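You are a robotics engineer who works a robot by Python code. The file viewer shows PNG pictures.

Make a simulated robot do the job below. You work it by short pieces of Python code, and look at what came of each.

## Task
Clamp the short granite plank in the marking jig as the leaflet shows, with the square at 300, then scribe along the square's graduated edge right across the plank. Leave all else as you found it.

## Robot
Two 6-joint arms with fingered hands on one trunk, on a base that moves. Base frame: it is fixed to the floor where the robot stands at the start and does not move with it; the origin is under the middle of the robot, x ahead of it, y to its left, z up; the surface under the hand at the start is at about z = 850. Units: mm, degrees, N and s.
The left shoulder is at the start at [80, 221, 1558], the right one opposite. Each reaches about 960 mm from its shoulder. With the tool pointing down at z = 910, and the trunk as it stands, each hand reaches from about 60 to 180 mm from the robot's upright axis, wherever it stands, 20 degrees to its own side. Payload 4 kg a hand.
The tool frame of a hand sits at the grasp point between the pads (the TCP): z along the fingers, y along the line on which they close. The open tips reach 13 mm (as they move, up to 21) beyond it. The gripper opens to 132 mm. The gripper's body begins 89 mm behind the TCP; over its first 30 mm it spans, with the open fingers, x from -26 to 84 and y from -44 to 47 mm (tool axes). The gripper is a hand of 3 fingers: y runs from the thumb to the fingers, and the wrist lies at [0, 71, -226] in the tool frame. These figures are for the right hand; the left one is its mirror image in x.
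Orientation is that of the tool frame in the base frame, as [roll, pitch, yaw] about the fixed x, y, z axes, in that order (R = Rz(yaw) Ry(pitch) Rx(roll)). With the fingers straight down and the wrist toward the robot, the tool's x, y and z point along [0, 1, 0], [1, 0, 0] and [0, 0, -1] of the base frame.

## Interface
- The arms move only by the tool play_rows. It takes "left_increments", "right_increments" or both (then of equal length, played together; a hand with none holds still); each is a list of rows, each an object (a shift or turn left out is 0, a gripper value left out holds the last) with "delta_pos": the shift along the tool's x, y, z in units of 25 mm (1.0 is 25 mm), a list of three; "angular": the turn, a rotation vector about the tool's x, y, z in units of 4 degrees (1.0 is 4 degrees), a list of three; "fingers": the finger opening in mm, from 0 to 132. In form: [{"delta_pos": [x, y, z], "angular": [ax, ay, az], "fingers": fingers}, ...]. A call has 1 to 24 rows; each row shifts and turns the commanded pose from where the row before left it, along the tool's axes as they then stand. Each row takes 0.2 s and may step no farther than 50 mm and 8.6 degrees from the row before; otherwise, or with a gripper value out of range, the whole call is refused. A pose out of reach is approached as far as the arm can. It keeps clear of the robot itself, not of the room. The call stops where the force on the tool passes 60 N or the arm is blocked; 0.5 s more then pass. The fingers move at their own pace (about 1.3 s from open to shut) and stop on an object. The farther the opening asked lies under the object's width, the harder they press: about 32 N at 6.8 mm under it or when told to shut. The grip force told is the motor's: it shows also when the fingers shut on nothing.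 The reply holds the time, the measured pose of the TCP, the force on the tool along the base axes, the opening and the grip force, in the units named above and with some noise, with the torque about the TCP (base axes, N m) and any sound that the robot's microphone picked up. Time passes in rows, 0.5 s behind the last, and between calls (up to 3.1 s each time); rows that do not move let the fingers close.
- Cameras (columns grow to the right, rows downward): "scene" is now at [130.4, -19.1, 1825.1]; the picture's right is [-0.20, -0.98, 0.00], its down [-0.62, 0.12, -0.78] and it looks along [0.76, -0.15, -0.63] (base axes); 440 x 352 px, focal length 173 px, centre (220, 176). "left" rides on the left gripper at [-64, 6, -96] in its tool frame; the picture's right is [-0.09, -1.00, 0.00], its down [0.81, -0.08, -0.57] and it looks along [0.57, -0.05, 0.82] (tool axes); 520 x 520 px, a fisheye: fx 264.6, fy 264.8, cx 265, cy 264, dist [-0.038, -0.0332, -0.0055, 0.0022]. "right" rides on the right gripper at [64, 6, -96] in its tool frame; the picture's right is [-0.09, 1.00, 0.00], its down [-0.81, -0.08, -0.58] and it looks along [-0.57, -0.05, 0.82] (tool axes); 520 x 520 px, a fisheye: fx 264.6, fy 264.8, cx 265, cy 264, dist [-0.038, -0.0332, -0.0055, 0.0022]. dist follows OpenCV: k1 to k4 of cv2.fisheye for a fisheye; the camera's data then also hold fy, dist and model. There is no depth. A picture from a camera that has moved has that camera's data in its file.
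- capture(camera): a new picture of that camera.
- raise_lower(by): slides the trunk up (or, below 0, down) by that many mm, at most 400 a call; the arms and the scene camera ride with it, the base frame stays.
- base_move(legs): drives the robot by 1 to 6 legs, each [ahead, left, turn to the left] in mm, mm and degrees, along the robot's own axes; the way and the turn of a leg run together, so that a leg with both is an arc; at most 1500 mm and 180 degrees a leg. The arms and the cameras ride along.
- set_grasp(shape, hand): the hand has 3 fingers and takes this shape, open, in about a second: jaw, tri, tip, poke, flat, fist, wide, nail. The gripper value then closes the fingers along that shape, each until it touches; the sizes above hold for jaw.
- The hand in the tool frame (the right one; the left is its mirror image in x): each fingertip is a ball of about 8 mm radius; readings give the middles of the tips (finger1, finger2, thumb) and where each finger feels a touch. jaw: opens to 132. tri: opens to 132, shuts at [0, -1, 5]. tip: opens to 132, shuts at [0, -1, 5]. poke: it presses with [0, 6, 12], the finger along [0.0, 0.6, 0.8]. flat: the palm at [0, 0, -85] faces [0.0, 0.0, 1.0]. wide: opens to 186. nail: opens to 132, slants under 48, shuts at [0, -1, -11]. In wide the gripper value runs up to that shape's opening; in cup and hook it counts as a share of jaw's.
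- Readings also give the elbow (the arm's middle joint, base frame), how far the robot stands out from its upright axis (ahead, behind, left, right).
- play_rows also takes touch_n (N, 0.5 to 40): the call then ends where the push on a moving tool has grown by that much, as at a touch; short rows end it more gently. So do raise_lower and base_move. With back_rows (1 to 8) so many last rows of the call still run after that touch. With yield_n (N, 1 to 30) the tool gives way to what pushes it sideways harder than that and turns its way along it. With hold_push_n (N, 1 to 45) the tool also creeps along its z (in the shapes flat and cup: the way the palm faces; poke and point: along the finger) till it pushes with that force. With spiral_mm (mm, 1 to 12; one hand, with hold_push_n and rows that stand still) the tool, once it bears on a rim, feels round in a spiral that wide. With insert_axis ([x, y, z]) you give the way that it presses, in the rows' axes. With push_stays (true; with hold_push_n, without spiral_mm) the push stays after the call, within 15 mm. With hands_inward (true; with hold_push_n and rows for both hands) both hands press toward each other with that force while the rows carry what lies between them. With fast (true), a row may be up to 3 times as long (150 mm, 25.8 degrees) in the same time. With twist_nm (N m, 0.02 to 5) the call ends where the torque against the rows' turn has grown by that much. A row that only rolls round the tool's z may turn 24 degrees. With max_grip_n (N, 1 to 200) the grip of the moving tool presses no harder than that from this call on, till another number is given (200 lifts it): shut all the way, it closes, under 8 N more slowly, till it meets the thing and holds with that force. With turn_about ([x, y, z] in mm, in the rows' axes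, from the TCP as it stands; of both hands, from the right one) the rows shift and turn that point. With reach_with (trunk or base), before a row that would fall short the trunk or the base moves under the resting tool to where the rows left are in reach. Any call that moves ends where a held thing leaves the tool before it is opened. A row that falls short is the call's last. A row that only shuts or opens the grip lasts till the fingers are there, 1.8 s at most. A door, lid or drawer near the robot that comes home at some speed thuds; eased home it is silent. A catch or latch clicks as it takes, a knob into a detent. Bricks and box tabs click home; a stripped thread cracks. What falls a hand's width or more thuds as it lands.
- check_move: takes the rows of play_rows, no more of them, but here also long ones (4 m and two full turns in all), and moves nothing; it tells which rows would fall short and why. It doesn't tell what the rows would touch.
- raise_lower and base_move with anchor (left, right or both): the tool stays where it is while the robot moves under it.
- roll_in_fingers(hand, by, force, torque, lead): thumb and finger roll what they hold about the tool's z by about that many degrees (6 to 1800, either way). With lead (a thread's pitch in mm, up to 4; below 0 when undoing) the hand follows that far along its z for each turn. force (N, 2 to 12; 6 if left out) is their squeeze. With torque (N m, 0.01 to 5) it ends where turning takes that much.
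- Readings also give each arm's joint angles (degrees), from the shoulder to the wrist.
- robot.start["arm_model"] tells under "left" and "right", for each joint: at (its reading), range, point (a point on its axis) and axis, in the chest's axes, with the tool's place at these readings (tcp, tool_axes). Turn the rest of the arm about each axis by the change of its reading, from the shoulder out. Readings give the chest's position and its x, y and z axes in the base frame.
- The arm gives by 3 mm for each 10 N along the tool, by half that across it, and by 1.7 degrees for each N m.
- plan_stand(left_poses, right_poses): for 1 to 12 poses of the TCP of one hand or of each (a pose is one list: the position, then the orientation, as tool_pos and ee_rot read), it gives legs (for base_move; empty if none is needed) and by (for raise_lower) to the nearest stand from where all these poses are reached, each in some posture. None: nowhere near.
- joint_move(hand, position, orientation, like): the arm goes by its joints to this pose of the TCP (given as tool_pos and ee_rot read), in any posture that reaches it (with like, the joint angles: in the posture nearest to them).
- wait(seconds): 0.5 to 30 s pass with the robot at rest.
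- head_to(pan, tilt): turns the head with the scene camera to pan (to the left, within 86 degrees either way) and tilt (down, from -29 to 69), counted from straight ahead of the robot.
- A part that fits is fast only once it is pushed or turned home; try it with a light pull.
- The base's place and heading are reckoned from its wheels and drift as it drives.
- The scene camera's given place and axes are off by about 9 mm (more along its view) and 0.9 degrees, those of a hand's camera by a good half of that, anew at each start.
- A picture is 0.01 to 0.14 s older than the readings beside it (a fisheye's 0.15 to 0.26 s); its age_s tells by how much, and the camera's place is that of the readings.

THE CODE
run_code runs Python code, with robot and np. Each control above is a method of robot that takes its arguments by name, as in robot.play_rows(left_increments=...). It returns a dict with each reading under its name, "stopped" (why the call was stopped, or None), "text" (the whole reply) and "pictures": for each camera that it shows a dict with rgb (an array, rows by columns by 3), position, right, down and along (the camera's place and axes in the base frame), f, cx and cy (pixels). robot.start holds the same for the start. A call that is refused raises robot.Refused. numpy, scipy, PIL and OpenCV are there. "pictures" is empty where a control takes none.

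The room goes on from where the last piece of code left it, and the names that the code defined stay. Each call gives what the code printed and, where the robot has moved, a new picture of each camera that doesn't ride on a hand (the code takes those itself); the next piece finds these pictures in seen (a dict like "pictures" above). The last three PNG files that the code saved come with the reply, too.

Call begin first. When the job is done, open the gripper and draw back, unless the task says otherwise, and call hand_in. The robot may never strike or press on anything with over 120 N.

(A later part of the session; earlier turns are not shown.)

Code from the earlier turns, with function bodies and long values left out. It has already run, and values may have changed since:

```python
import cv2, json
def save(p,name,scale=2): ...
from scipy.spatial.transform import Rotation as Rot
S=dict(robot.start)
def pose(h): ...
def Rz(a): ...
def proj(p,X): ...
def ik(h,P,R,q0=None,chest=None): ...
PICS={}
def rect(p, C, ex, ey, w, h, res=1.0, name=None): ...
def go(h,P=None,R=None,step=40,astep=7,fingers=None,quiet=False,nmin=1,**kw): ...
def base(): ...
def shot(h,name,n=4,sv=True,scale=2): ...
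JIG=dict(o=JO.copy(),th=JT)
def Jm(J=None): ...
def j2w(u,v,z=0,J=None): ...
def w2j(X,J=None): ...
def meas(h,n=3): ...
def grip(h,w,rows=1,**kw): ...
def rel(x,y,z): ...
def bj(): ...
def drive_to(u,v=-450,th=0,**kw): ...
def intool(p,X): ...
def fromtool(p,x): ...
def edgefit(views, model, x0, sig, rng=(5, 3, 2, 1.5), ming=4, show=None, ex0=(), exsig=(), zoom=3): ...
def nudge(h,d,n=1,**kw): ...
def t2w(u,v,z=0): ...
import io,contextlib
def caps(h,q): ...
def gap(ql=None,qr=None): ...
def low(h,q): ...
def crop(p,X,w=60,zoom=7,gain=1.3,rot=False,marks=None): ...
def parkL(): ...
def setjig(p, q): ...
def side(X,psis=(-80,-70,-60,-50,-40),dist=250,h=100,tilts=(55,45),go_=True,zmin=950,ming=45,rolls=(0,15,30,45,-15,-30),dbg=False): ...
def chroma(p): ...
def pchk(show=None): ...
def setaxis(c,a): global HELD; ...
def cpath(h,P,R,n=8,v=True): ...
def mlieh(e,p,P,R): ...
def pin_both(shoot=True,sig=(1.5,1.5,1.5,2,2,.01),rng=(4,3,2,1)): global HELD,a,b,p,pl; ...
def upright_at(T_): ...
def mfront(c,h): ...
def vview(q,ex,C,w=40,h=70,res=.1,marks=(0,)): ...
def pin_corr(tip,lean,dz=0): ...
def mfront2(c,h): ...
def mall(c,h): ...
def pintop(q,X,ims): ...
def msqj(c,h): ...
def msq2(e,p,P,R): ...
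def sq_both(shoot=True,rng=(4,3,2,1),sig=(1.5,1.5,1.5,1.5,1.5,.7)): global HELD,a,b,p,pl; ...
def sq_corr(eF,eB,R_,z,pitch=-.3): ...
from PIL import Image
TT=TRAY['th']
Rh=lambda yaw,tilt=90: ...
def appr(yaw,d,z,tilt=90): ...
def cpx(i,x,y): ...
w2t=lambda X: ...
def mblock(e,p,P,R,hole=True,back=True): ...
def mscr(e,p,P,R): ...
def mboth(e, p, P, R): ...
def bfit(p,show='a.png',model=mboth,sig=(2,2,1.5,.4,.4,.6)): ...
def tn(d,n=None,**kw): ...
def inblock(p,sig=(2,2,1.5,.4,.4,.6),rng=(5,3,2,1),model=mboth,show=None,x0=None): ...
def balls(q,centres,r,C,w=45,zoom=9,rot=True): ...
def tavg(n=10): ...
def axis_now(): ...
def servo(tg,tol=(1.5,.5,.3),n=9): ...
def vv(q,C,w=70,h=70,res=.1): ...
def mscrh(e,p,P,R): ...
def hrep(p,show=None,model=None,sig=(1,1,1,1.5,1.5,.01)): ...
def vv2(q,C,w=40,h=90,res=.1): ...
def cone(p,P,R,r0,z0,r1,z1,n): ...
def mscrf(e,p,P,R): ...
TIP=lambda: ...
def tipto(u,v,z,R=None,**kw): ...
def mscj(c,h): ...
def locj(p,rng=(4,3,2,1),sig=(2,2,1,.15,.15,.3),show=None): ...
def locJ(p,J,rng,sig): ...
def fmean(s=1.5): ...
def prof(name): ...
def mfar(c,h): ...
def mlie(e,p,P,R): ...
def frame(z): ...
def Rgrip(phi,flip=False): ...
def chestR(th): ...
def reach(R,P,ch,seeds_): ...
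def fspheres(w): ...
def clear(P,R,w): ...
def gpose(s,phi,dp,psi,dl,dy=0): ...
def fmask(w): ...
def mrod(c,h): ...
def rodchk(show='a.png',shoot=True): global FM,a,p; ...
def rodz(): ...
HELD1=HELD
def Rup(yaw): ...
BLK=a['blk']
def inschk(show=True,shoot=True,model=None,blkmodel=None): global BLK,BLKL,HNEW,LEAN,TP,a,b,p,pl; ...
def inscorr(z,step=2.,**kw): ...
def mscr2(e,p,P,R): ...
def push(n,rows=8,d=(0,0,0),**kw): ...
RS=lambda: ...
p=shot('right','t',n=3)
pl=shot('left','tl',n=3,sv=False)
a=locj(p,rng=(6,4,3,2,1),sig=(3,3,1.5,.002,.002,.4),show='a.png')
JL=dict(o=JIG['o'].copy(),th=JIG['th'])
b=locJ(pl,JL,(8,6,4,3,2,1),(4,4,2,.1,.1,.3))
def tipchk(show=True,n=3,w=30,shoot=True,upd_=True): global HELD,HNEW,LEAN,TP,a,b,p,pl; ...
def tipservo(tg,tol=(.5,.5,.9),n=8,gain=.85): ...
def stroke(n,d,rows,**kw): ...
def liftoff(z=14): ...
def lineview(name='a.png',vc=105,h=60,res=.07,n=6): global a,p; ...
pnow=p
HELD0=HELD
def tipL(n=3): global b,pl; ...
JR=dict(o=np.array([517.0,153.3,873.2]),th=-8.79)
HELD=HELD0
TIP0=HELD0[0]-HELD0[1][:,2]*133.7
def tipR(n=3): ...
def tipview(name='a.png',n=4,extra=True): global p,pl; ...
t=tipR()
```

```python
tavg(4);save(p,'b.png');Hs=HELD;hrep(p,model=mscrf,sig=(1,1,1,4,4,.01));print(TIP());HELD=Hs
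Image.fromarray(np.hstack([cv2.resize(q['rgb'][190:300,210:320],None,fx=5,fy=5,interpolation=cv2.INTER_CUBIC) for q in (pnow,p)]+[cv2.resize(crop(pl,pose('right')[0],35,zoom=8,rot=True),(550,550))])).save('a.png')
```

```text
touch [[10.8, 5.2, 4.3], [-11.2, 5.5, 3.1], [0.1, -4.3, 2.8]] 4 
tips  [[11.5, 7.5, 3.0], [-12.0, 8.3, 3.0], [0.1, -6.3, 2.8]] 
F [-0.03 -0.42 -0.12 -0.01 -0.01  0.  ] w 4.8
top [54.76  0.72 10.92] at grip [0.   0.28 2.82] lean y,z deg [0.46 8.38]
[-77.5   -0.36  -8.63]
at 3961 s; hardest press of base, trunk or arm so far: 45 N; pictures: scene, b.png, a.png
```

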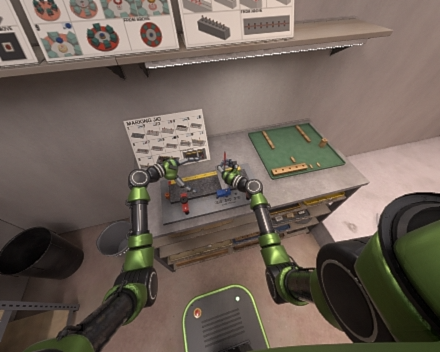

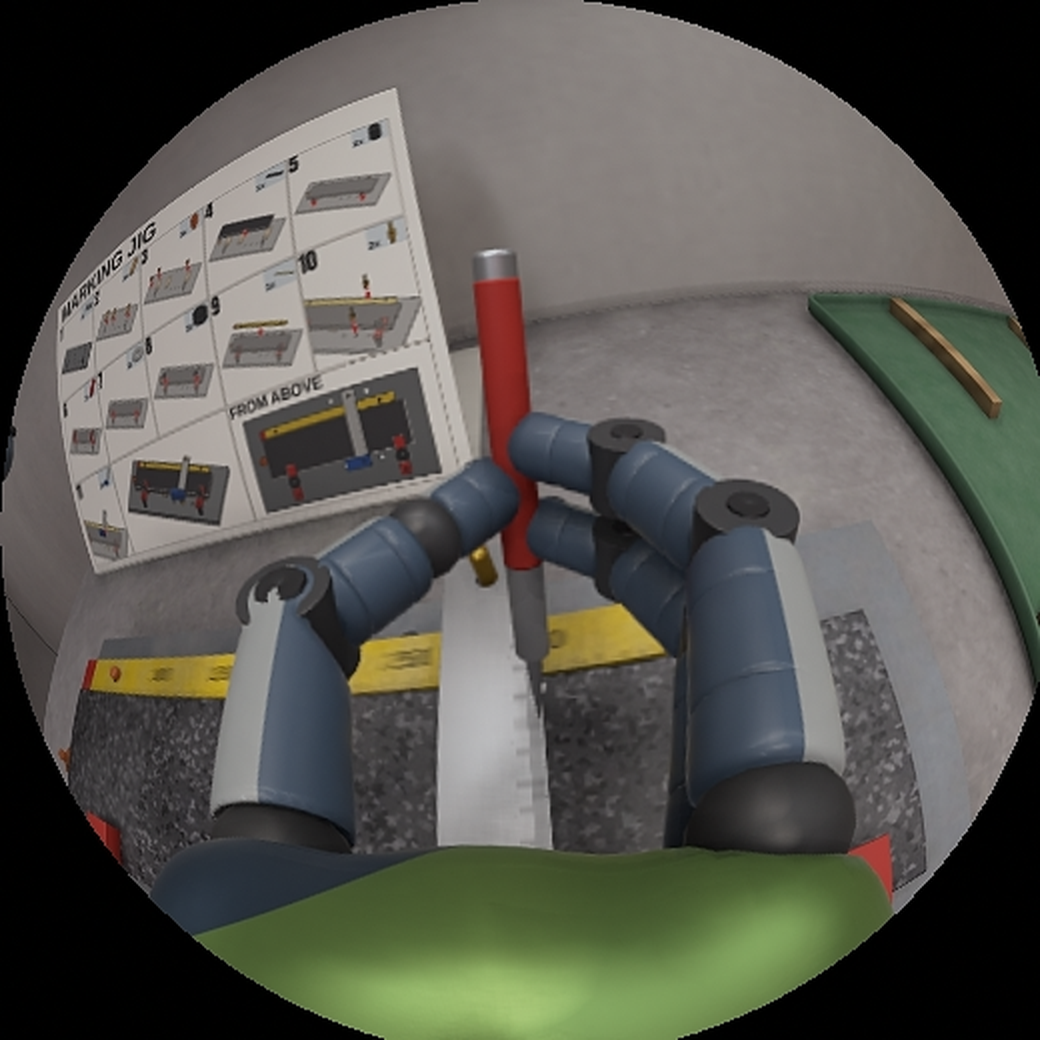

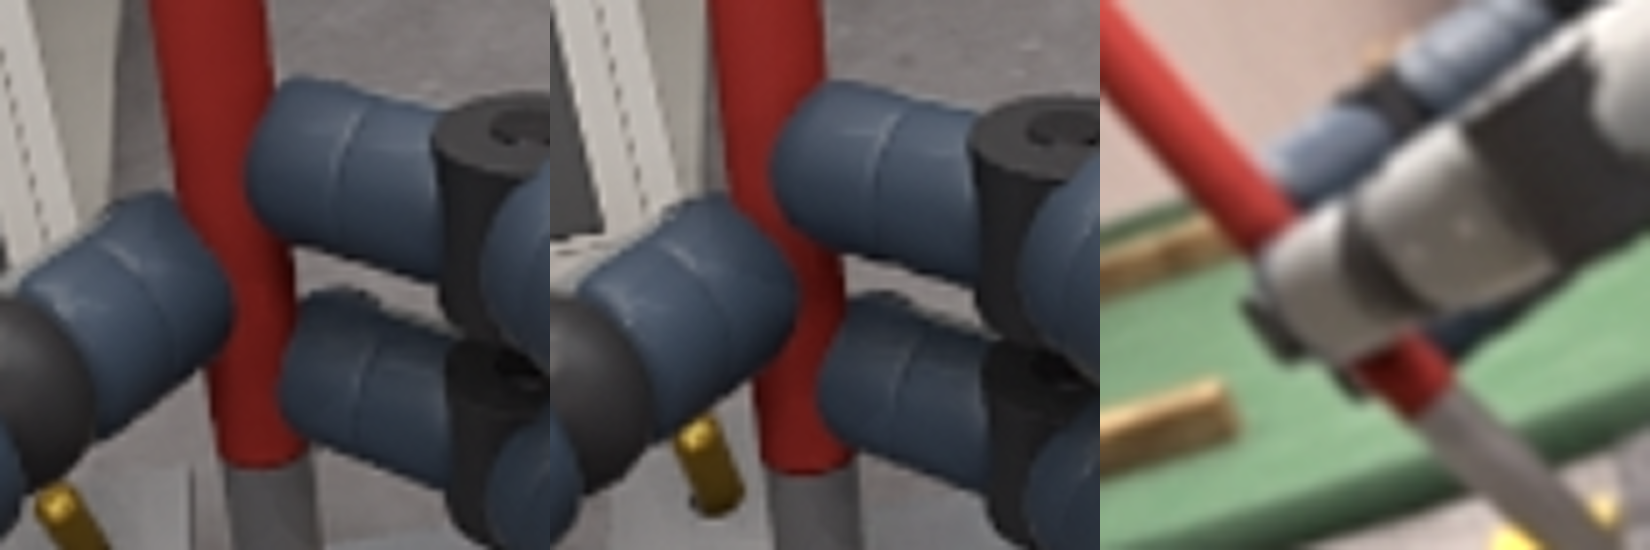

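```python
p_before=p
r=grip('right',0,3,max_grip_n=12);tavg(4);p=shot('right','t',n=3,sv=False);hrep(p,model=mscrf,sig=(1,1,1,4,4,.01));print(TIP())
Image.fromarray(np.hstack([cv2.resize(q['rgb'][190:300,210:320],None,fx=5,fy=5,interpolation=cv2.INTER_CUBIC) for q in (p_before,p)])).save('a.png')
```

```text
right t 3962.2 pos [645.0, 107.7, 984.4] rot [-152.1, -75.4, -37.5] F [-0.8, -0.1, -0.2] T [-0.01, 0.0, 0.03] w 3.7 gf 11.9 q [7, 2, 0, 95, 76, -46, 28] 
touch [[11.2, 5.0, 5.0], [-10.7, 4.9, 3.0], [0.1, -4.2, 4.0]] 4 
tips  [[12.2, 8.0, 3.6], [-12.0, 8.2, 3.2], [-0.4, -8.2, 3.7]] 
F [-0.03 -0.17 -0.95  0.01  0.    0.  ] w 3.1
top [54.26  1.56 14.33] at grip [0.   0.41 4.01] lean y,z deg [ 1.2  10.71]
[-77.06  -1.24 -10.65]
at 3966 s; hardest press of base, trunk or arm so far: 45 N; pictures: scene, a.png
```

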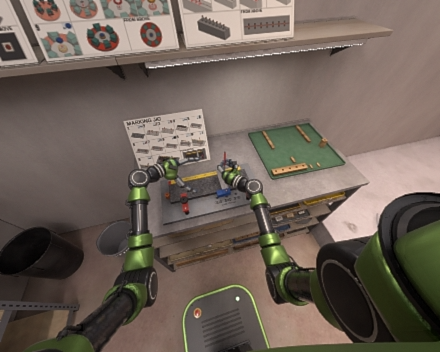

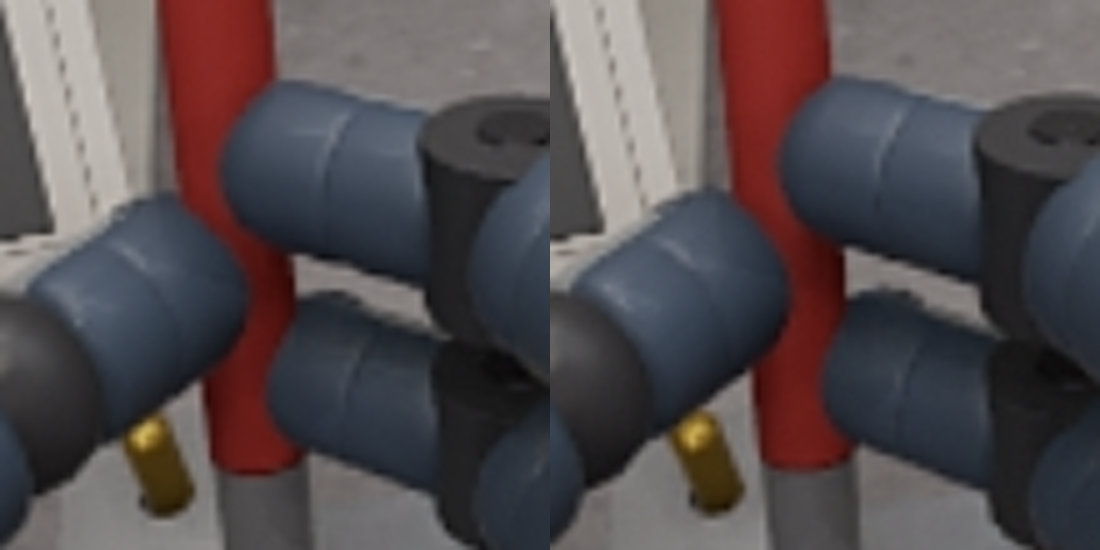

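```python
r=nudge('right',Jm()@np.array([0,0,12.]),10,quiet=True);p=shot('right','t',n=3,sv=False);hrep(p,model=mscrf,sig=(1,1,1,3,3,.01));print(TIP());tavg(8)
p=shot('right','t',n=3,sv=True);hrep(p,model=mscrf,sig=(1,1,1,3,3,.01));print(TIP(),w2j(fromtool(p,TIP())))
```

```text
top [54.4   0.83 13.49] at grip [0.   0.69 3.89] lean y,z deg [0.15 9.96]
[-77.27   0.48  -9.75]
touch [[11.1, 5.2, 5.0], [-11.2, 5.9, 3.1], [-0.1, -3.9, 4.1]] 8 
tips  [[12.2, 8.0, 3.6], [-12.4, 8.6, 4.1], [0.0, -7.3, 3.6]] 
F [ 0.16  0.05 -0.45 -0.01 -0.01 -0.01] w 3.4
top [54.43  0.85 13.34] at grip [0.   0.69 3.86] lean y,z deg [0.16 9.83]
[-77.29   0.47  -9.6 ] [ 19.33 105.67  50.55]
at 3975 s; hardest press of base, trunk or arm so far: 45 N; pictures: scene, t.png
```

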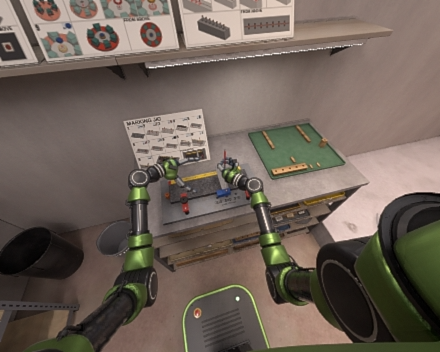

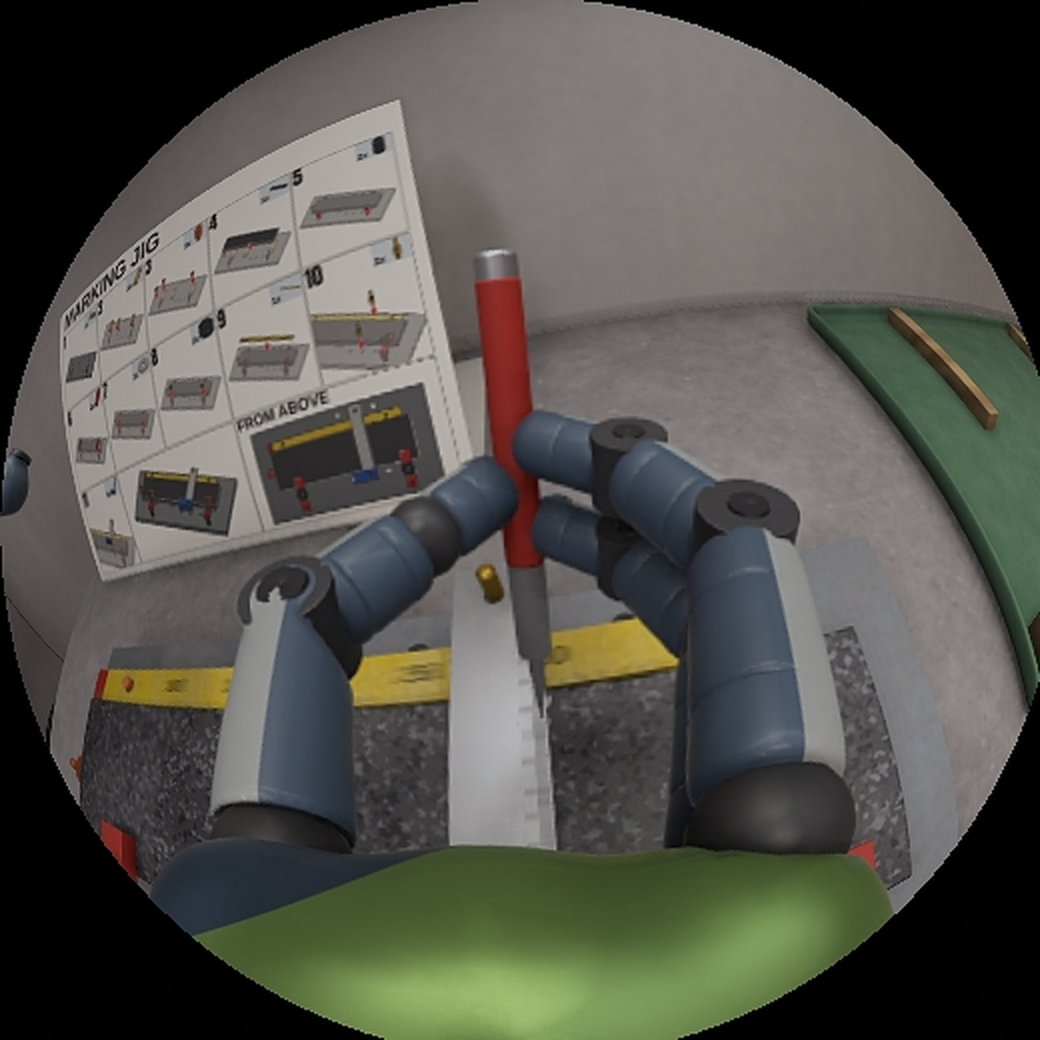

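```python
r=nudge('right',Jm()@np.array([10,0,8.]),8,quiet=True)
print(w2j(pose('left')[0]),low('left',np.array(S['left_joint angles'])),low('right',np.array(S['right_joint angles'])))
drive_to(382,-571,th=1.3);p=shot('right','t',n=2,sv=False);hrep(p,model=mscrf,sig=(1,1,1,3,3,.01));print(bj(),w2t(fromtool(p,TIP())))
P,R=pose('right');go('right',P+Rz(TT)@np.array([-100,0,6.]),R,step=8,quiet=True)
drive_to(382,-442);p=shot('right','t',n=2);hrep(p,model=mscrf,sig=(1,1,1,3,3,.01));print(bj(),w2t(fromtool(p,TIP())),gap())
```

```text
[-136.23   48.52  161.7 ] 981.7943281634773 959.1379599675422
base [-100.1 -110.1   -7.1] stop None
top [54.45  0.82 13.16] at grip [0.   0.72 3.82] lean y,z deg [0.11 9.69]
(array([ 356.29, -571.4 ]), np.float64(1.6899999999999995)) [549.56 109.41  56.05]
base [  23.4 -158.    -8.6] stop None
top [54.57  0.39 12.49] at grip [0.   0.77 3.79] lean y,z deg [-0.4   9.01]
(array([ 384.74, -441.93]), np.float64(0.1899999999999995)) [596.25 130.92  64.18] 101.60630974211429
at 3988 s; hardest press of base, trunk or arm so far: 45 N; pictures: scene, t.png
```

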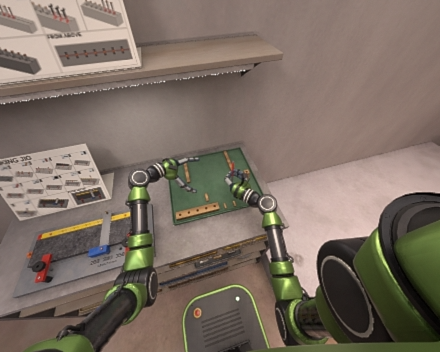

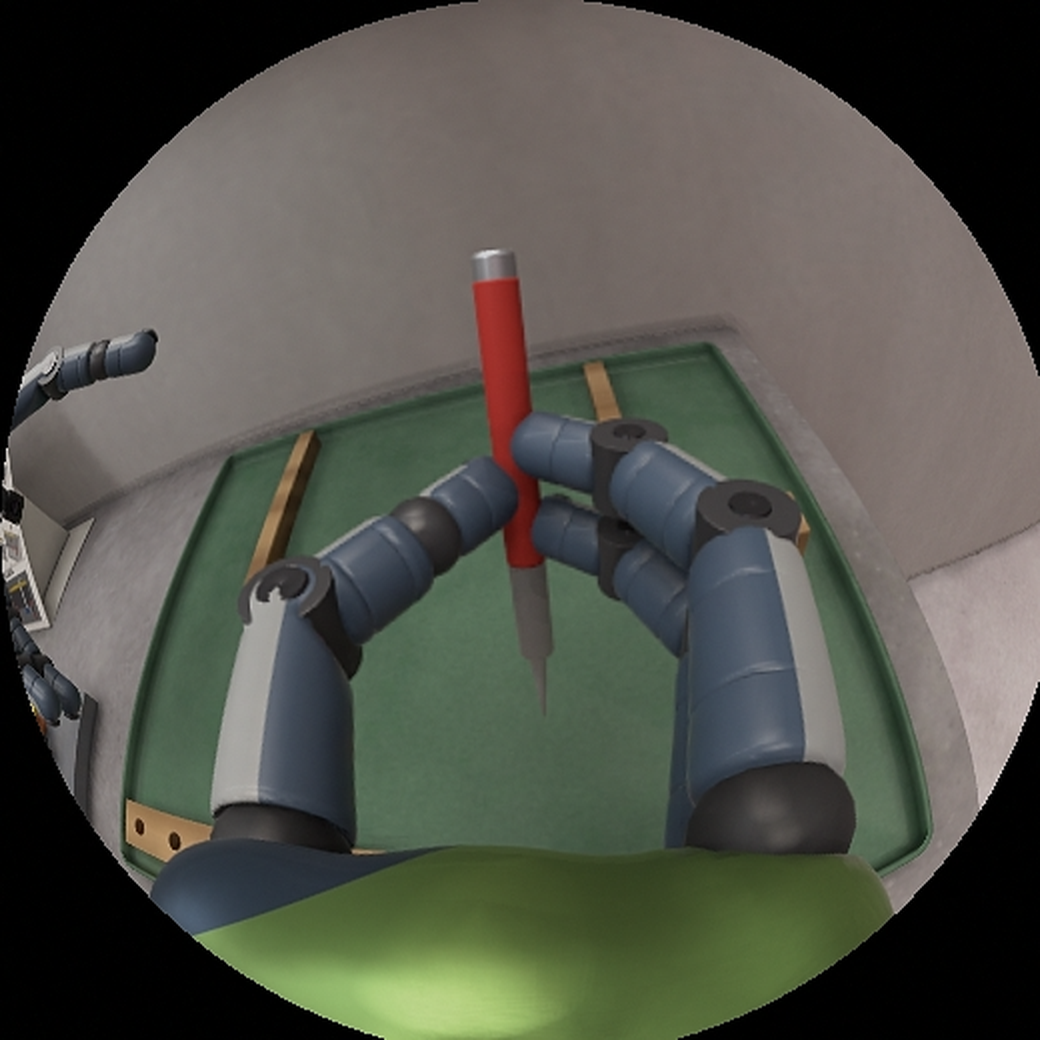

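```python
R=Rup(TT);P=BLK[0]+[0,0,28]-R@TIP();print(cpath('right',P,R,n=3))
Pf=BLK[0]+[0,0,-36]-R@TIP();q,e=ik('right',Pf,R);print(np.round(q),e,low('right',q)-873,[ (np.round(w2t(A)),np.round(w2t(B)),r) for A,B,r in caps('right',q)[2:5]])
go('right',P,R,step=6,astep=2,quiet=True,touch_n=3)
LS=side(t2w(706,217,50),psis=(-95,-85,-75,-65),h=135,dist=230,zmin=968,ming=45,go_=True)
p=shot('right','t',n=3,sv=False);pl=shot('left','tl',n=3,sv=False);hrep(p,model=mscrf,sig=(1,1,1,3,3,.01))
a=inblock(p,model=mblock,sig=(8,8,1.5,.002,.002,.6),rng=(16,12,8,6,4,3,2,1),show='a.png');print(a['nfeat'])
b=inblock(pl,model=mblock,sig=(3,3,3,.1,.1,.5),rng=(8,6,4,3,2,1),show='b.png',x0=a['blk']);print(b['nfeat'])
```

```text
(np.float64(0.0), [16, -8, 0, 106, 83, -55, 17], 972, 132)
    (np.float64(0.0), [21, -4, 0, 97, 92, -61, 3], 949, 152)
    (np.float64(0.0), [25, 2, 0, 86, 98, -66, -10], 925, 179)
True
[ 25.   5.   0.  73. 103. -68. -22.] 2.549592192596201e-13 -11.925622659675696 [(array([ 681., -214.,   93.]), array([779.,  -9.,  43.]), 48), (array([779.,  -9.,  43.]), array([734.,  44.,  51.]), 55), (array([734.,  44.,  51.]), array([708., 110.,  62.]), 48)]
  side -95 55 45 [-23.  22.   0.  86.  62. -41. 158.] gap 65 low 977 leaf 422
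top [54.02  1.16 13.96] at grip [0.   1.08 4.4 ] lean y,z deg [0.09 9.99]
fit n 59 inl 59 x [ 4.35 -0.24  0.1   0.    0.    0.25]
fit n 89 inl 68 x [-3.19  0.22  2.64  0.01 -0.01  0.17]
at 3999 s; hardest press of base, trunk or arm so far: 45 N; pictures: scene, a.png, b.png
```

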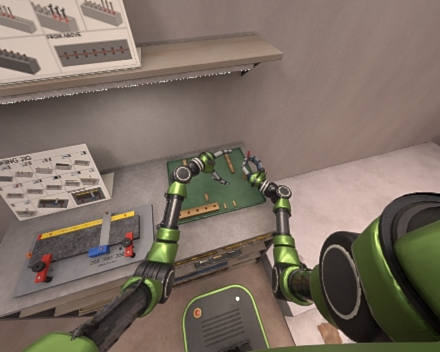

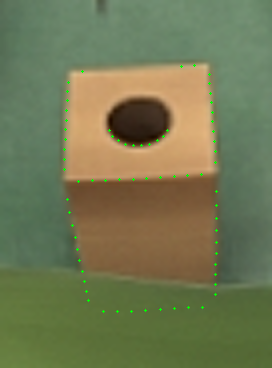

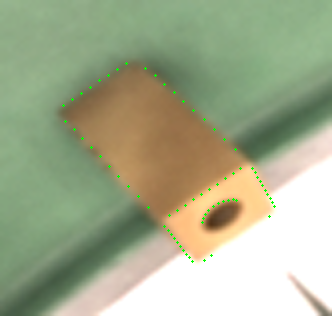

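```python
BLK=a['blk'];BLKL=b['blk']
def inscorr(z,step=2.,lean=(0,0),**kw):
    P0,R0=pose('right');M=BLK[1];Tw=P0+R0@(HNEW[0]-HNEW[1][:,2]*106.7);L=LEAN-np.array(lean);rv=np.array([L[1],-L[0],0]);dR=Rot.from_rotvec(M@rv,degrees=True).as_matrix();off=TP[:2]+27*np.radians(LEAN)
    return go('right',Tw+dR@(P0-Tw)+M@np.array([-off[0],-off[1],z-TP[2]]),dR@R0,step=step,astep=.7,quiet=True,touch_n=2,**kw)
inschk(shoot=False,show=False);HELD=HNEW
inscorr(7,lean=(0,2));inschk(show=False);HELD=HNEW
inscorr(-22,lean=(0,2),step=2.5);inschk(model=mscr2);HELD=HNEW;print(low('right',np.array(S['right_joint angles']))-873)
```

```text
59 inl 59 x / 71 inl 55 x / 176 inl 153 | tip [-4.1  2.  27.2] lean [0.3 2.1] | grip y,z [1.  5.6] top x 53.7 deg [ 0.1 10.7] F [-0.9 -0.5  0.2]
70 inl 64 x / 71 inl 57 x / 178 inl 163 | tip [ 0.7 -2.9  6.2] lean [-0.5  2.2] | grip y,z [0.6 5.4] top x 53.6 deg [-0.3 10.9] F [-0.5  0.3 -0.3]
71 inl 71 x / 71 inl 55 x / 151 inl 143 | tip [ -1.2  -1.2 -22.6] lean [0.6 2.9] | grip y,z [0.4 5. ] top x 53.5 deg [ 0.3 11.7] F [ 0.7  0.2 -1.1]
3.327524837512101
at 4011 s; hardest press of base, trunk or arm so far: 45 N; pictures: scene, a.png
```

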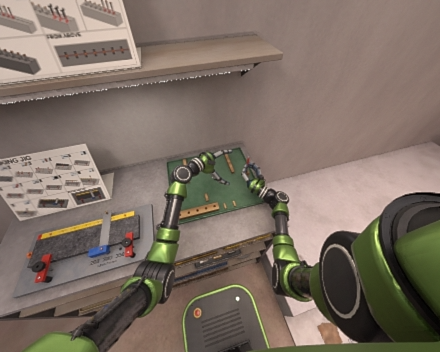

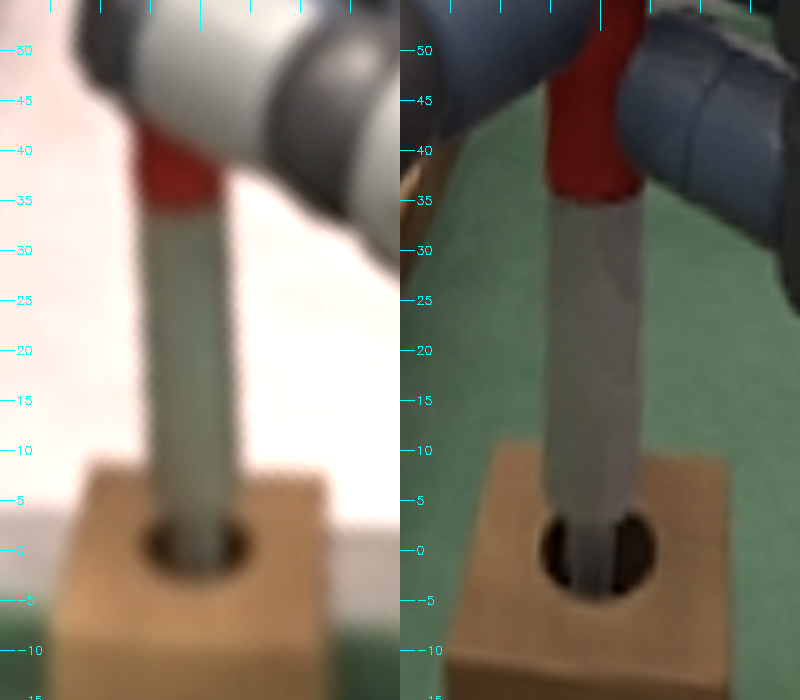

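```python
def feed(zin=-31.5,tries=5):
    global HELD
    for k in range(tries):
        for i in range(4):
            off=TP[:2]+27*np.radians(LEAN)
            if np.abs(off).max()<.55 and TP[2]>-27.5: break
            nudge('right',BLK[1]@np.r_[-off*.9,-25.5-TP[2]],1,quiet=True);inschk(show=False,model=mscr2);HELD=HNEW
        r=nudge('right',np.array([0,0,-36-TP[2]]),10,quiet=True,touch_n=1.5);inschk(show=False,model=mscr2);HELD=HNEW
        if TP[2]<zin: return True
    return False
print(feed());tavg(4)
```

```text
71 inl 70 x / 71 inl 57 x / 151 inl 143 | tip [ -0.6  -0.6 -25.7] lean [0.6 2.5] | grip y,z [0.4 5.1] top x 53.5 deg [ 0.3 11.3] F [ 0.9  0.2 -1.6]
71 inl 67 x / 71 inl 56 x / 151 inl 144 | tip [  0.7  -0.5 -25.7] lean [-0.1  2.4] | grip y,z [0.7 5.1] top x 53.6 deg [-0.4 11.3] F [-0.3  0.7 -0.6]
71 inl 69 x / 71 inl 54 x / 151 inl 142 | tip [  0.2  -1.1 -24.9] lean [-0.1  2.4] | grip y,z [0.7 5.2] top x 53.6 deg [-0.4 11.3] F [ 0.1 -0.7  0.4]
   > stopped in row 7 (right hand): the force on the tool changed by as much as was asked; the commanded pose now lies on the row's line, as far along as the tool got
71 inl 68 x / 71 inl 55 x / 152 inl 140 | tip [ -0.5  -1.2 -29.2] lean [0.1 2.6] | grip y,z [0.7 5. ] top x 53.6 deg [-0.2 11.4] F [ 0.2 -0.3 -0.7]
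71 inl 67 x / 71 inl 55 x / 152 inl 148 | tip [  0.9  -1.5 -25.7] lean [0.2 2.7] | grip y,z [0.7 4.9] top x 53.6 deg [-0.1 11.6] F [ 0.1  0.4 -0.2]
71 inl 69 x / 71 inl 53 x / 152 inl 147 | tip [  0.   -1.9 -24.9] lean [0.2 2.7] | grip y,z [0.7 5.1] top x 53.5 deg [-0.  11.6] F [-0.2  0.8 -0.9]
71 inl 67 x / 71 inl 53 x / 151 inl 148 | tip [ -0.5  -1.4 -25.5] lean [0.2 2.7] | grip y,z [0.7 4.9] top x 53.6 deg [-0.1 11.6] F [-0.7 -1.1  0.1]
   > stopped in row 7 (right hand): the force on the tool changed by as much as was asked; the commanded pose now lies on the row's line, as far along as the tool got
71 inl 66 x / 71 inl 55 x / 151 inl 144 | tip [ -0.9  -2.3 -29.3] lean [0.  3.6] | grip y,z [0.7 5.1] top x 53.4 deg [-0.2 12.4] F [-0.2  0.7 -0.7]
71 inl 65 x / 71 inl 52 x / 152 inl 142 | tip [ -1.2  -2.3 -25.4] lean [0.4 4. ] | grip y,z [0.7 5.4] top x 53.2 deg [ 0.1 12.8] F [ 0.5 -0.4  0.6]
71 inl 68 x / 71 inl 53 x / 152 inl 142 | tip [ -0.5  -2.2 -25.7] lean [0.3 4. ] | grip y,z [0.7 5.4] top x 53.2 deg [ 0.1 12.8] F [ 0.8 -0.9 -0.9]
71 inl 66 x / 71 inl 52 x / 146 inl 128 | tip [ -0.7  -2.7 -34.7] lean [1.9 5.1] | grip y,z [0.9 5.6] top x 52.9 deg [ 1.6 14. ] F [-0.1  0.7 -0.5]
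True
touch [[11.0, 6.2, 7.2], [-11.0, 6.2, 4.1], [-0.5, -3.0, 4.3]] 4 
tips  [[12.4, 7.7, 4.5], [-12.0, 8.9, 4.1], [0.3, -6.8, 2.5]] 
F [ 0.3   0.33 -0.57  0.01 -0.04  0.03] w 2.3
at 4056 s; hardest press of base, trunk or arm so far: 45 N; pictures: scene
```

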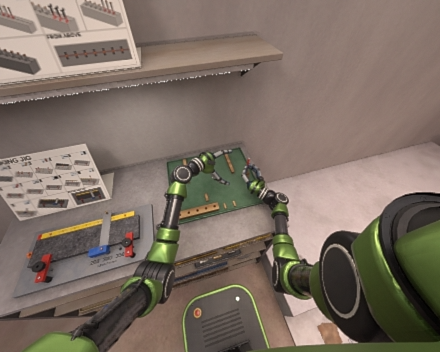

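```python
for w in (3.2,7,11,20):
    r=grip('right',w,2,quiet=True);meas('right',3);p=shot('right','t',n=2,sv=False)
    print(w,'w',S['right_grip_width'],'gf',S['right_grip_force'],'tips',S['right_fingertips'],'touch',S.get('right_touch') if 'right_touch' in r['text'] else None,'F',S['right_force'],[l for l in r['text'].split('\n') if 'sound' in l or 'left the' in l])
    PICS['w%d'%w]=p
Image.fromarray(np.hstack([cv2.resize(PICS['w%d'%w]['rgb'][110:400,200:330],None,fx=2.5,fy=2.5,interpolation=cv2.INTER_CUBIC) for w in (3.2,7,11,20)])).save('a.png')
```

```text
3.2 w 3.7 gf 0.0 tips [[12.7, 8.0, 4.3], [-11.2, 8.9, 3.7], [-0.3, -6.8, 2.8]] touch [[10.9, 5.3, 7.5], [-12.3, 5.3, 4.0], [-1.4, -2.6, 4.7]] F [1.0, 0.0, -0.4] []
7 w 2.4 gf 0.3 tips [[11.8, 10.1, 5.4], [-12.3, 10.4, 5.2], [0.2, -9.1, 4.0]] touch [[11.6, 4.6, 8.0], None, [-1.0, -4.4, 7.5]] F [-1.7, 0.5, 0.3] []
11 w 9.9 gf 0.1 tips [[12.6, 14.3, 5.5], [-12.1, 12.9, 5.0], [0.1, -14.3, 4.3]] touch None F [-0.3, 0.0, -0.3] []
20 w 19.0 gf 0.0 tips [[12.4, 17.4, 4.9], [-11.4, 17.7, 5.5], [0.2, -18.8, 4.1]] touch None F [0.8, 0.2, -0.1] []
at 4071 s; hardest press of base, trunk or arm so far: 45 N; pictures: scene, a.png
```

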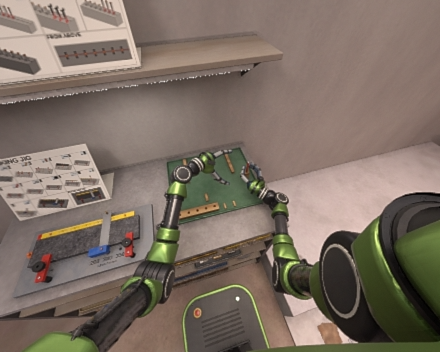

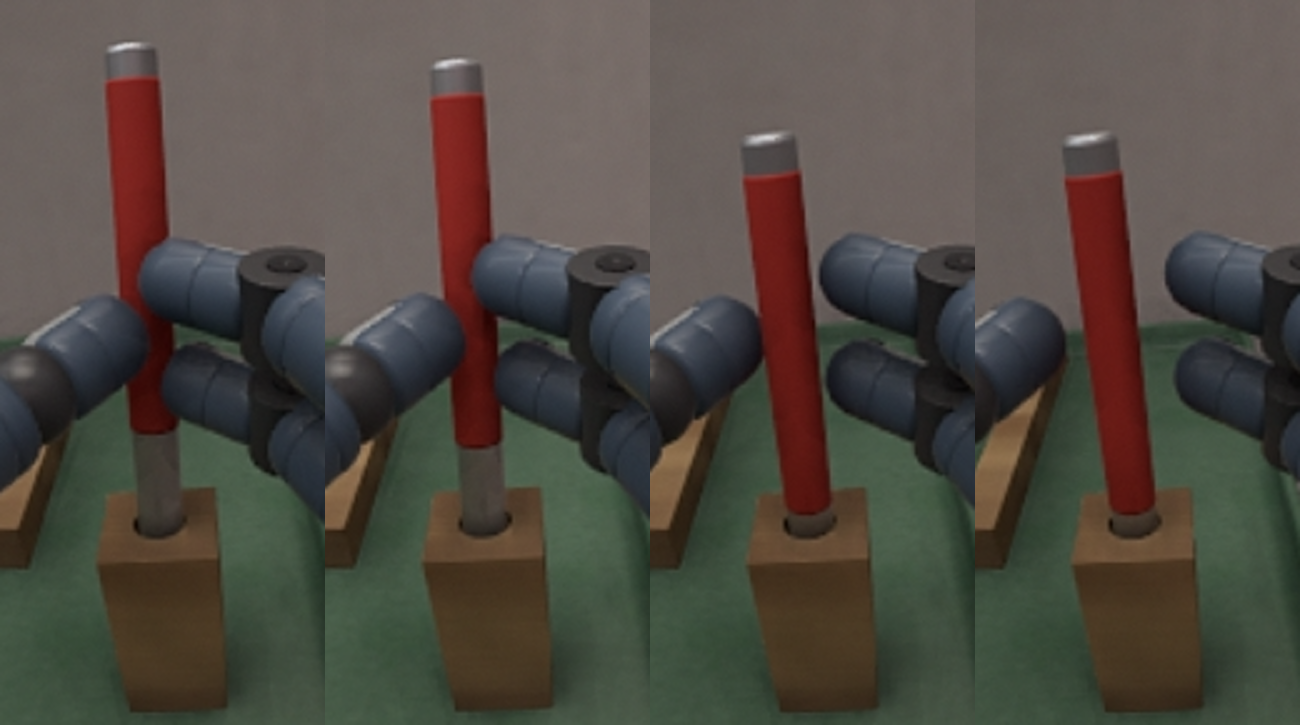

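```python
grip('right',30,1,quiet=True);tn([0,0,-20],4)
Pb_=BLK[0];R=Rh(TT,90)
go('right',Pb_+[0,0,26]-R@[0,0,22],R,step=6,astep=2,quiet=True,touch_n=3)
p=shot('right','t',n=3,sv=False);a=inblock(p);BLK=a['blk'];print(a['nfeat']);ax=intool(a,[0,0,26]);print(ax)
tn(ax-np.array([0.3,-.5,4.5]),touch_n=3);grip('right',20,1,quiet=True)
PICK=servo([0.3,-0.5,3.45],tol=(1.2,.55,.22),n=14)
grip('right',0,3,max_grip_n=6,quiet=True);tavg(6)
p=shot('right','t',n=3,sv=False);HELD=(np.array([55.4,0,3.]),HELD1[1]);hrep(p)
```

```text
fit n 149 inl 131 x [-0.08 -1.08  0.07  0.38  0.08  0.12]
[-1.14 -0.76 19.89]
[1.88 0.05 4.2 ]
[-0.29  0.37  4.26]
[-0.07 -0.45  3.2 ]
[ 1.16 -0.02  2.75]
[ 0.25 -0.6   2.81]
[-0.53 -0.07  4.33]
[ 0.71 -0.24  3.72]
[-0.22 -0.11  2.49]
[ 0.12 -0.39  3.36]
touch [[12.2, 5.7, 5.4], [-11.0, 5.2, 5.2], [0.1, -4.3, 4.9]] 6 
tips  [[12.3, 10.9, 5.3], [-11.6, 11.4, 5.2], [0.8, -10.7, 3.7]] 
F [-0.12  0.47  0.13  0.01 -0.01 -0.  ] w 4.4
top [55.37  0.56  3.69] at grip [0.   0.15 3.52] lean y,z deg [0.42 0.17]
at 4101 s; hardest press of base, trunk or arm so far: 45 N; pictures: scene
```

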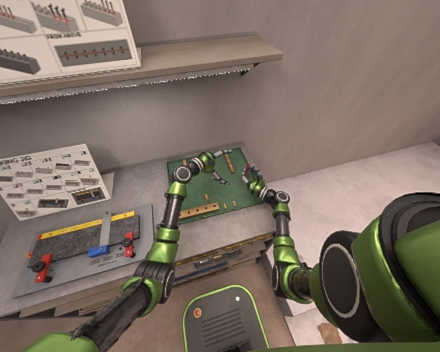

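```python
HELD=(HELD[0]+[0,0,1.],HELD[1])
for f in (12,24):
    grip('right',0,3,max_grip_n=f,quiet=True);tavg(6);inschk(show=False,model=mscrh);HELD=HNEW
```

```text
touch [[12.3, 5.0, 5.2], [-10.9, 5.4, 4.9], [0.1, -3.8, 4.2]] 6 
tips  [[11.9, 10.1, 4.1], [-11.3, 10.6, 4.9], [0.8, -10.7, 3.7]] 
F [ 0.23  0.82  0.13  0.02 -0.01  0.  ] w 5.3
69 inl 62 x / 63 inl 44 x / 110 inl 103 | tip [  0.4  -0.5 -52.4] lean [0.2 0.3] | grip y,z [0.3 3.5] top x 55.0 deg [ 0.9 -0.2] F [-0.   0.2 -0.1]
touch [[11.8, 5.9, 5.1], [-11.2, 5.1, 4.1], [0.3, -4.0, 4.0]] 6 
tips  [[11.9, 10.1, 4.1], [-11.4, 10.6, 5.0], [-0.3, -9.7, 3.5]] 
F [ 0.62  0.77 -0.12  0.   -0.02  0.01] w 5.2
69 inl 59 x / 64 inl 50 x / 106 inl 97 | tip [  0.5  -0.6 -52.4] lean [0.1 0. ] | grip y,z [0.3 3.2] top x 54.9 deg [ 0.7 -0.5] F [-0.2 -0.2 -0.2]
at 4115 s; hardest press of base, trunk or arm so far: 45 N; pictures: scene
```

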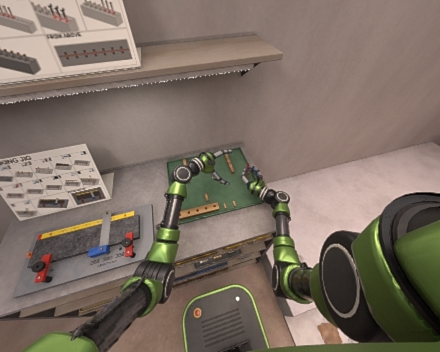

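```python
r=nudge('right',np.array([0,0,-2.]),4,quiet=True);r=push(9,12);print(S['right_force']);tavg(4);inschk(show=False,model=mscrh);HELD=HNEW
r=nudge('right',np.array([0,0,25.]),10,quiet=True);r=nudge('right',np.array([0,0,60.]),12,quiet=True,touch_n=4);print(r['stopped'])
inschk(show=False);HELD=HNEW;inschk(show=2);HELD=HNEW;tavg(6);HELD0=HELD;TIP0=TIP();print(TIP0);PREF=p
```

```text
[0.8, 1.2, 9.3]
touch [[12.0, 5.3, 4.8], [-11.2, 5.0, 4.3], [0.1, -3.6, 3.8]] 4 
tips  [[11.9, 10.1, 4.1], [-12.0, 10.7, 5.3], [-0.7, -9.2, 4.2]] 
F [ 1.43  0.93  7.92 -0.01 -0.04 -0.01] w 5.2
69 inl 63 x / 63 inl 44 x / 108 inl 100 | tip [  0.5  -0.4 -52.4] lean [ 0.3 -0.1] | grip y,z [0.2 3.4] top x 55.5 deg [ 0.8 -0.2] F [-1.3  0.3  8.4]
None
71 inl 66 x / 71 inl 56 x / 172 inl 171 | tip [ 0.1 -1.  28.1] lean [0.1 0.2] | grip y,z [0.1 3.4] top x 54.9 deg [ 0.8 -0.1] F [ 0.7 -0.1 -0.3]
71 inl 65 x / 71 inl 58 x / 172 inl 166 | tip [ 0.4 -0.5 28.1] lean [-0.1 -0.2] | grip y,z [0.1 3.3] top x 54.9 deg [ 0.5 -0.4] F [ 0.8  0.6 -0.3]
touch [[12.0, 5.0, 5.2], [-10.9, 5.2, 4.0], [-0.2, -5.0, 4.2]] 6 
tips  [[11.5, 10.3, 5.1], [-12.0, 10.7, 5.3], [-0.7, -9.2, 4.2]] 
F [-0.17  0.07 -0.63  0.01  0.   -0.01] w 5.2
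[-78.82  -0.69   3.92]
at 4138 s; hardest press of base, trunk or arm so far: 45 N; pictures: scene, b.png, a.png
```

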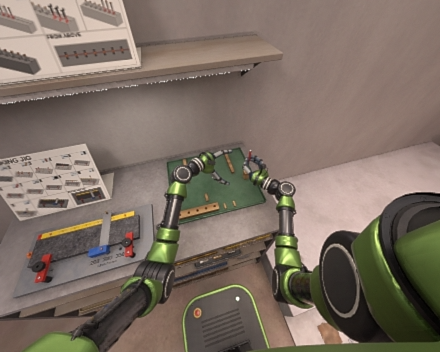

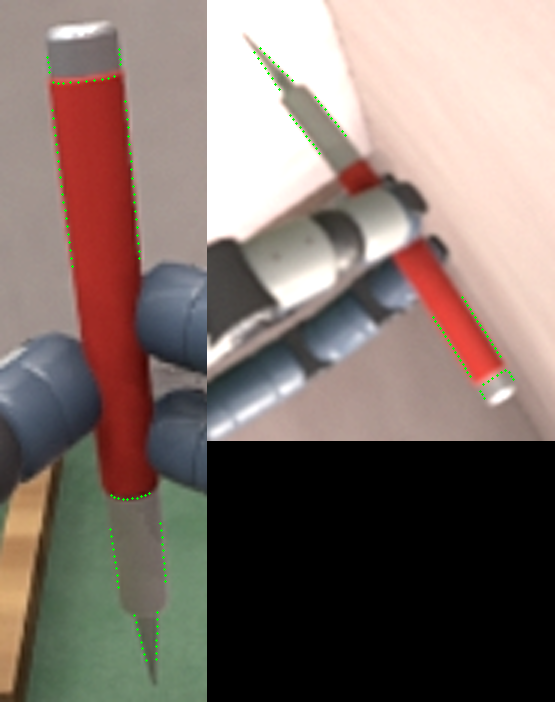

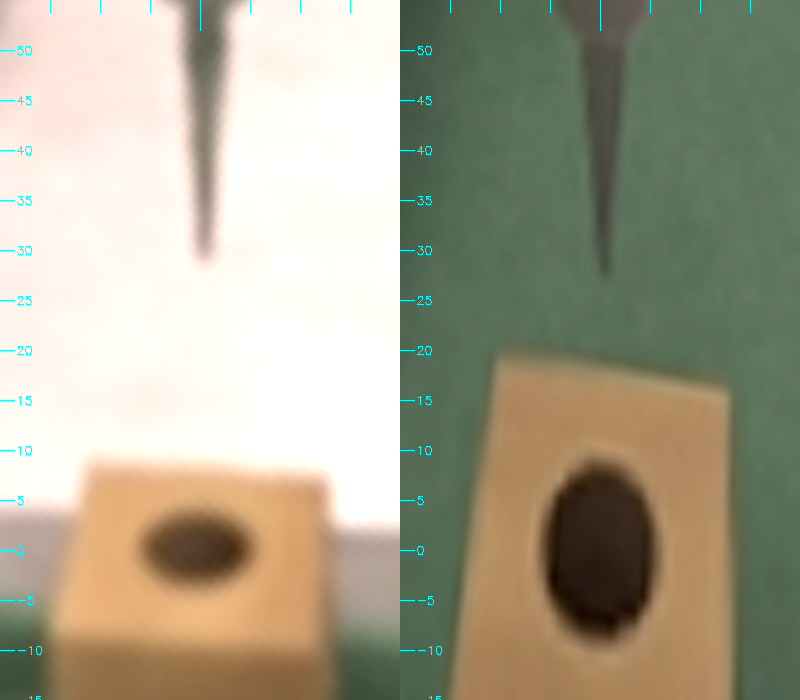

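```python
parkL()
r=nudge('right',np.array([0,0,50.]),4,quiet=True)
P=rel(620,-230,873+190);R=Rh(base()[2],76)
assert cpath('right',P,R,v=False);go('right',P,R,step=12,astep=3,quiet=True)
drive_to(382,-560);drive_to(-175,-565);print(bj())
p=shot('right','t',n=3,sv=False)
a=locj(p,rng=(12,9,6,4,3,2,1),sig=(8,8,1.5,.002,.002,1),show='b.png');setjig(p,a);print(a['nfeat'],JIG)
RS=lambda:Rh(JIG['th'],74)@Rz(6)
tipto(45,40,80,step=10,touch_n=3)
res=side(j2w(18,70,45),psis=(-100,-90),h=125,dist=265,zmin=962)
p=shot('right','t',n=4);pl=shot('left','tl',n=3,sv=False)
a=locj(p,rng=(6,4,3,2,1),sig=(3,3,1.5,.002,.002,.4),show='a.png');setjig(p,a);print(a['nfeat'],JIG);JR=dict(o=JIG['o'].copy(),th=JIG['th']);JL=dict(o=JIG['o'].copy(),th=JIG['th'])
b=locJ(pl,JL,(8,6,4,3,2,1),(4,4,2,.1,.1,.3));print(b['nfeat'],JL);JIG.update(o=JR['o'].copy(),th=JR['th']);tavg(3)
```

```text
park low 976 leaf 157
base [ -92.6 -139.2   -8.8] stop None
base [-22.1 388.7  -7.6] stop None
(array([-148.59, -570.44]), np.float64(1.1899999999999995))
120 inl 77 {'o': array([514.64, 150.82, 870.78]), 'th': np.float64(-8.668315071851055)}
  side -100 55 30 [ -5.  18.   0.  91.  65. -60. 166.] gap 114 low 979 leaf 224
114 inl 78 {'o': array([514.04, 149.93, 869.25]), 'th': np.float64(-8.69549062149244)}
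125 inl 105 {'o': array([515.51, 149.93, 874.81]), 'th': np.float64(-8.268271504649306)}
touch [[12.1, 4.8, 4.7], [-10.9, 4.7, 4.1], [0.3, -4.9, 4.2]] 3 
tips  [[11.5, 10.3, 5.1], [-12.0, 10.7, 5.3], [-0.7, -9.2, 4.2]] 
F [ 0.37 -0.33 -0.8   0.01 -0.   -0.01] w 5.2
at 4168 s; hardest press of base, trunk or arm so far: 45 N; pictures: scene, b.png, t.png, a.png
```

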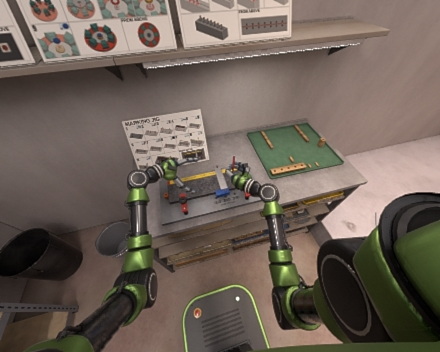

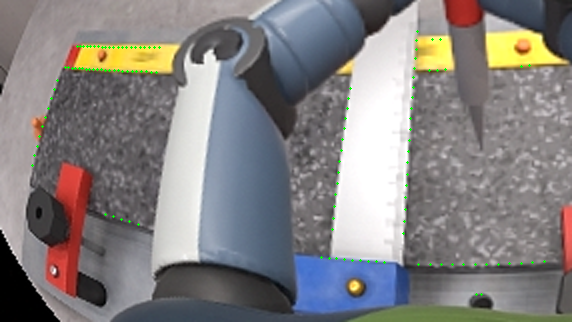

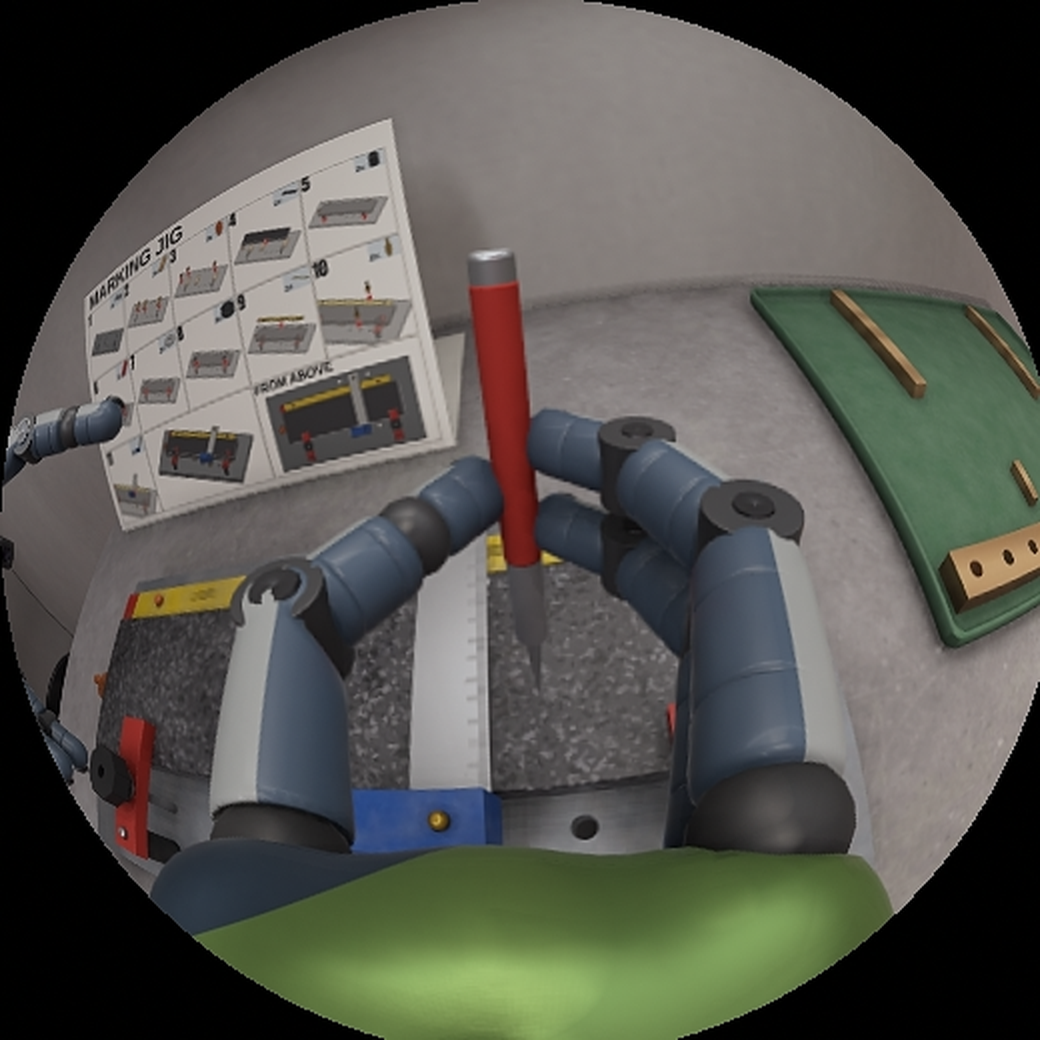

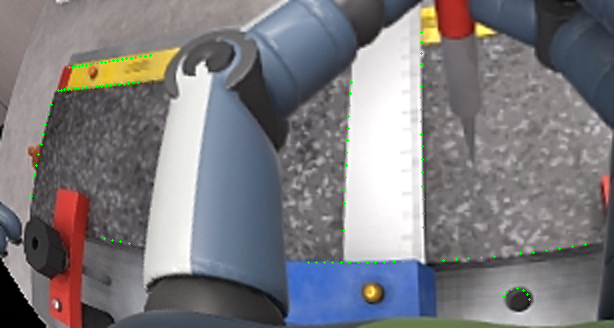

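```python
JR['o'][2]=872.4;JIG['o']=JR['o'].copy()
tipto(38,114,54,step=8,touch_n=3);lineview();save(p,'b.png');print(a['nfeat'],a['tool'][0],w2j(p['tool'][0],JR));JIG.update(o=JR['o'].copy(),th=JR['th'])
```

```text
119 inl 63 [ 44.91 131.58 129.51] [ 44.2  131.06 131.18]
at 4175 s; hardest press of base, trunk or arm so far: 45 N; pictures: scene, a.png, b.png
```

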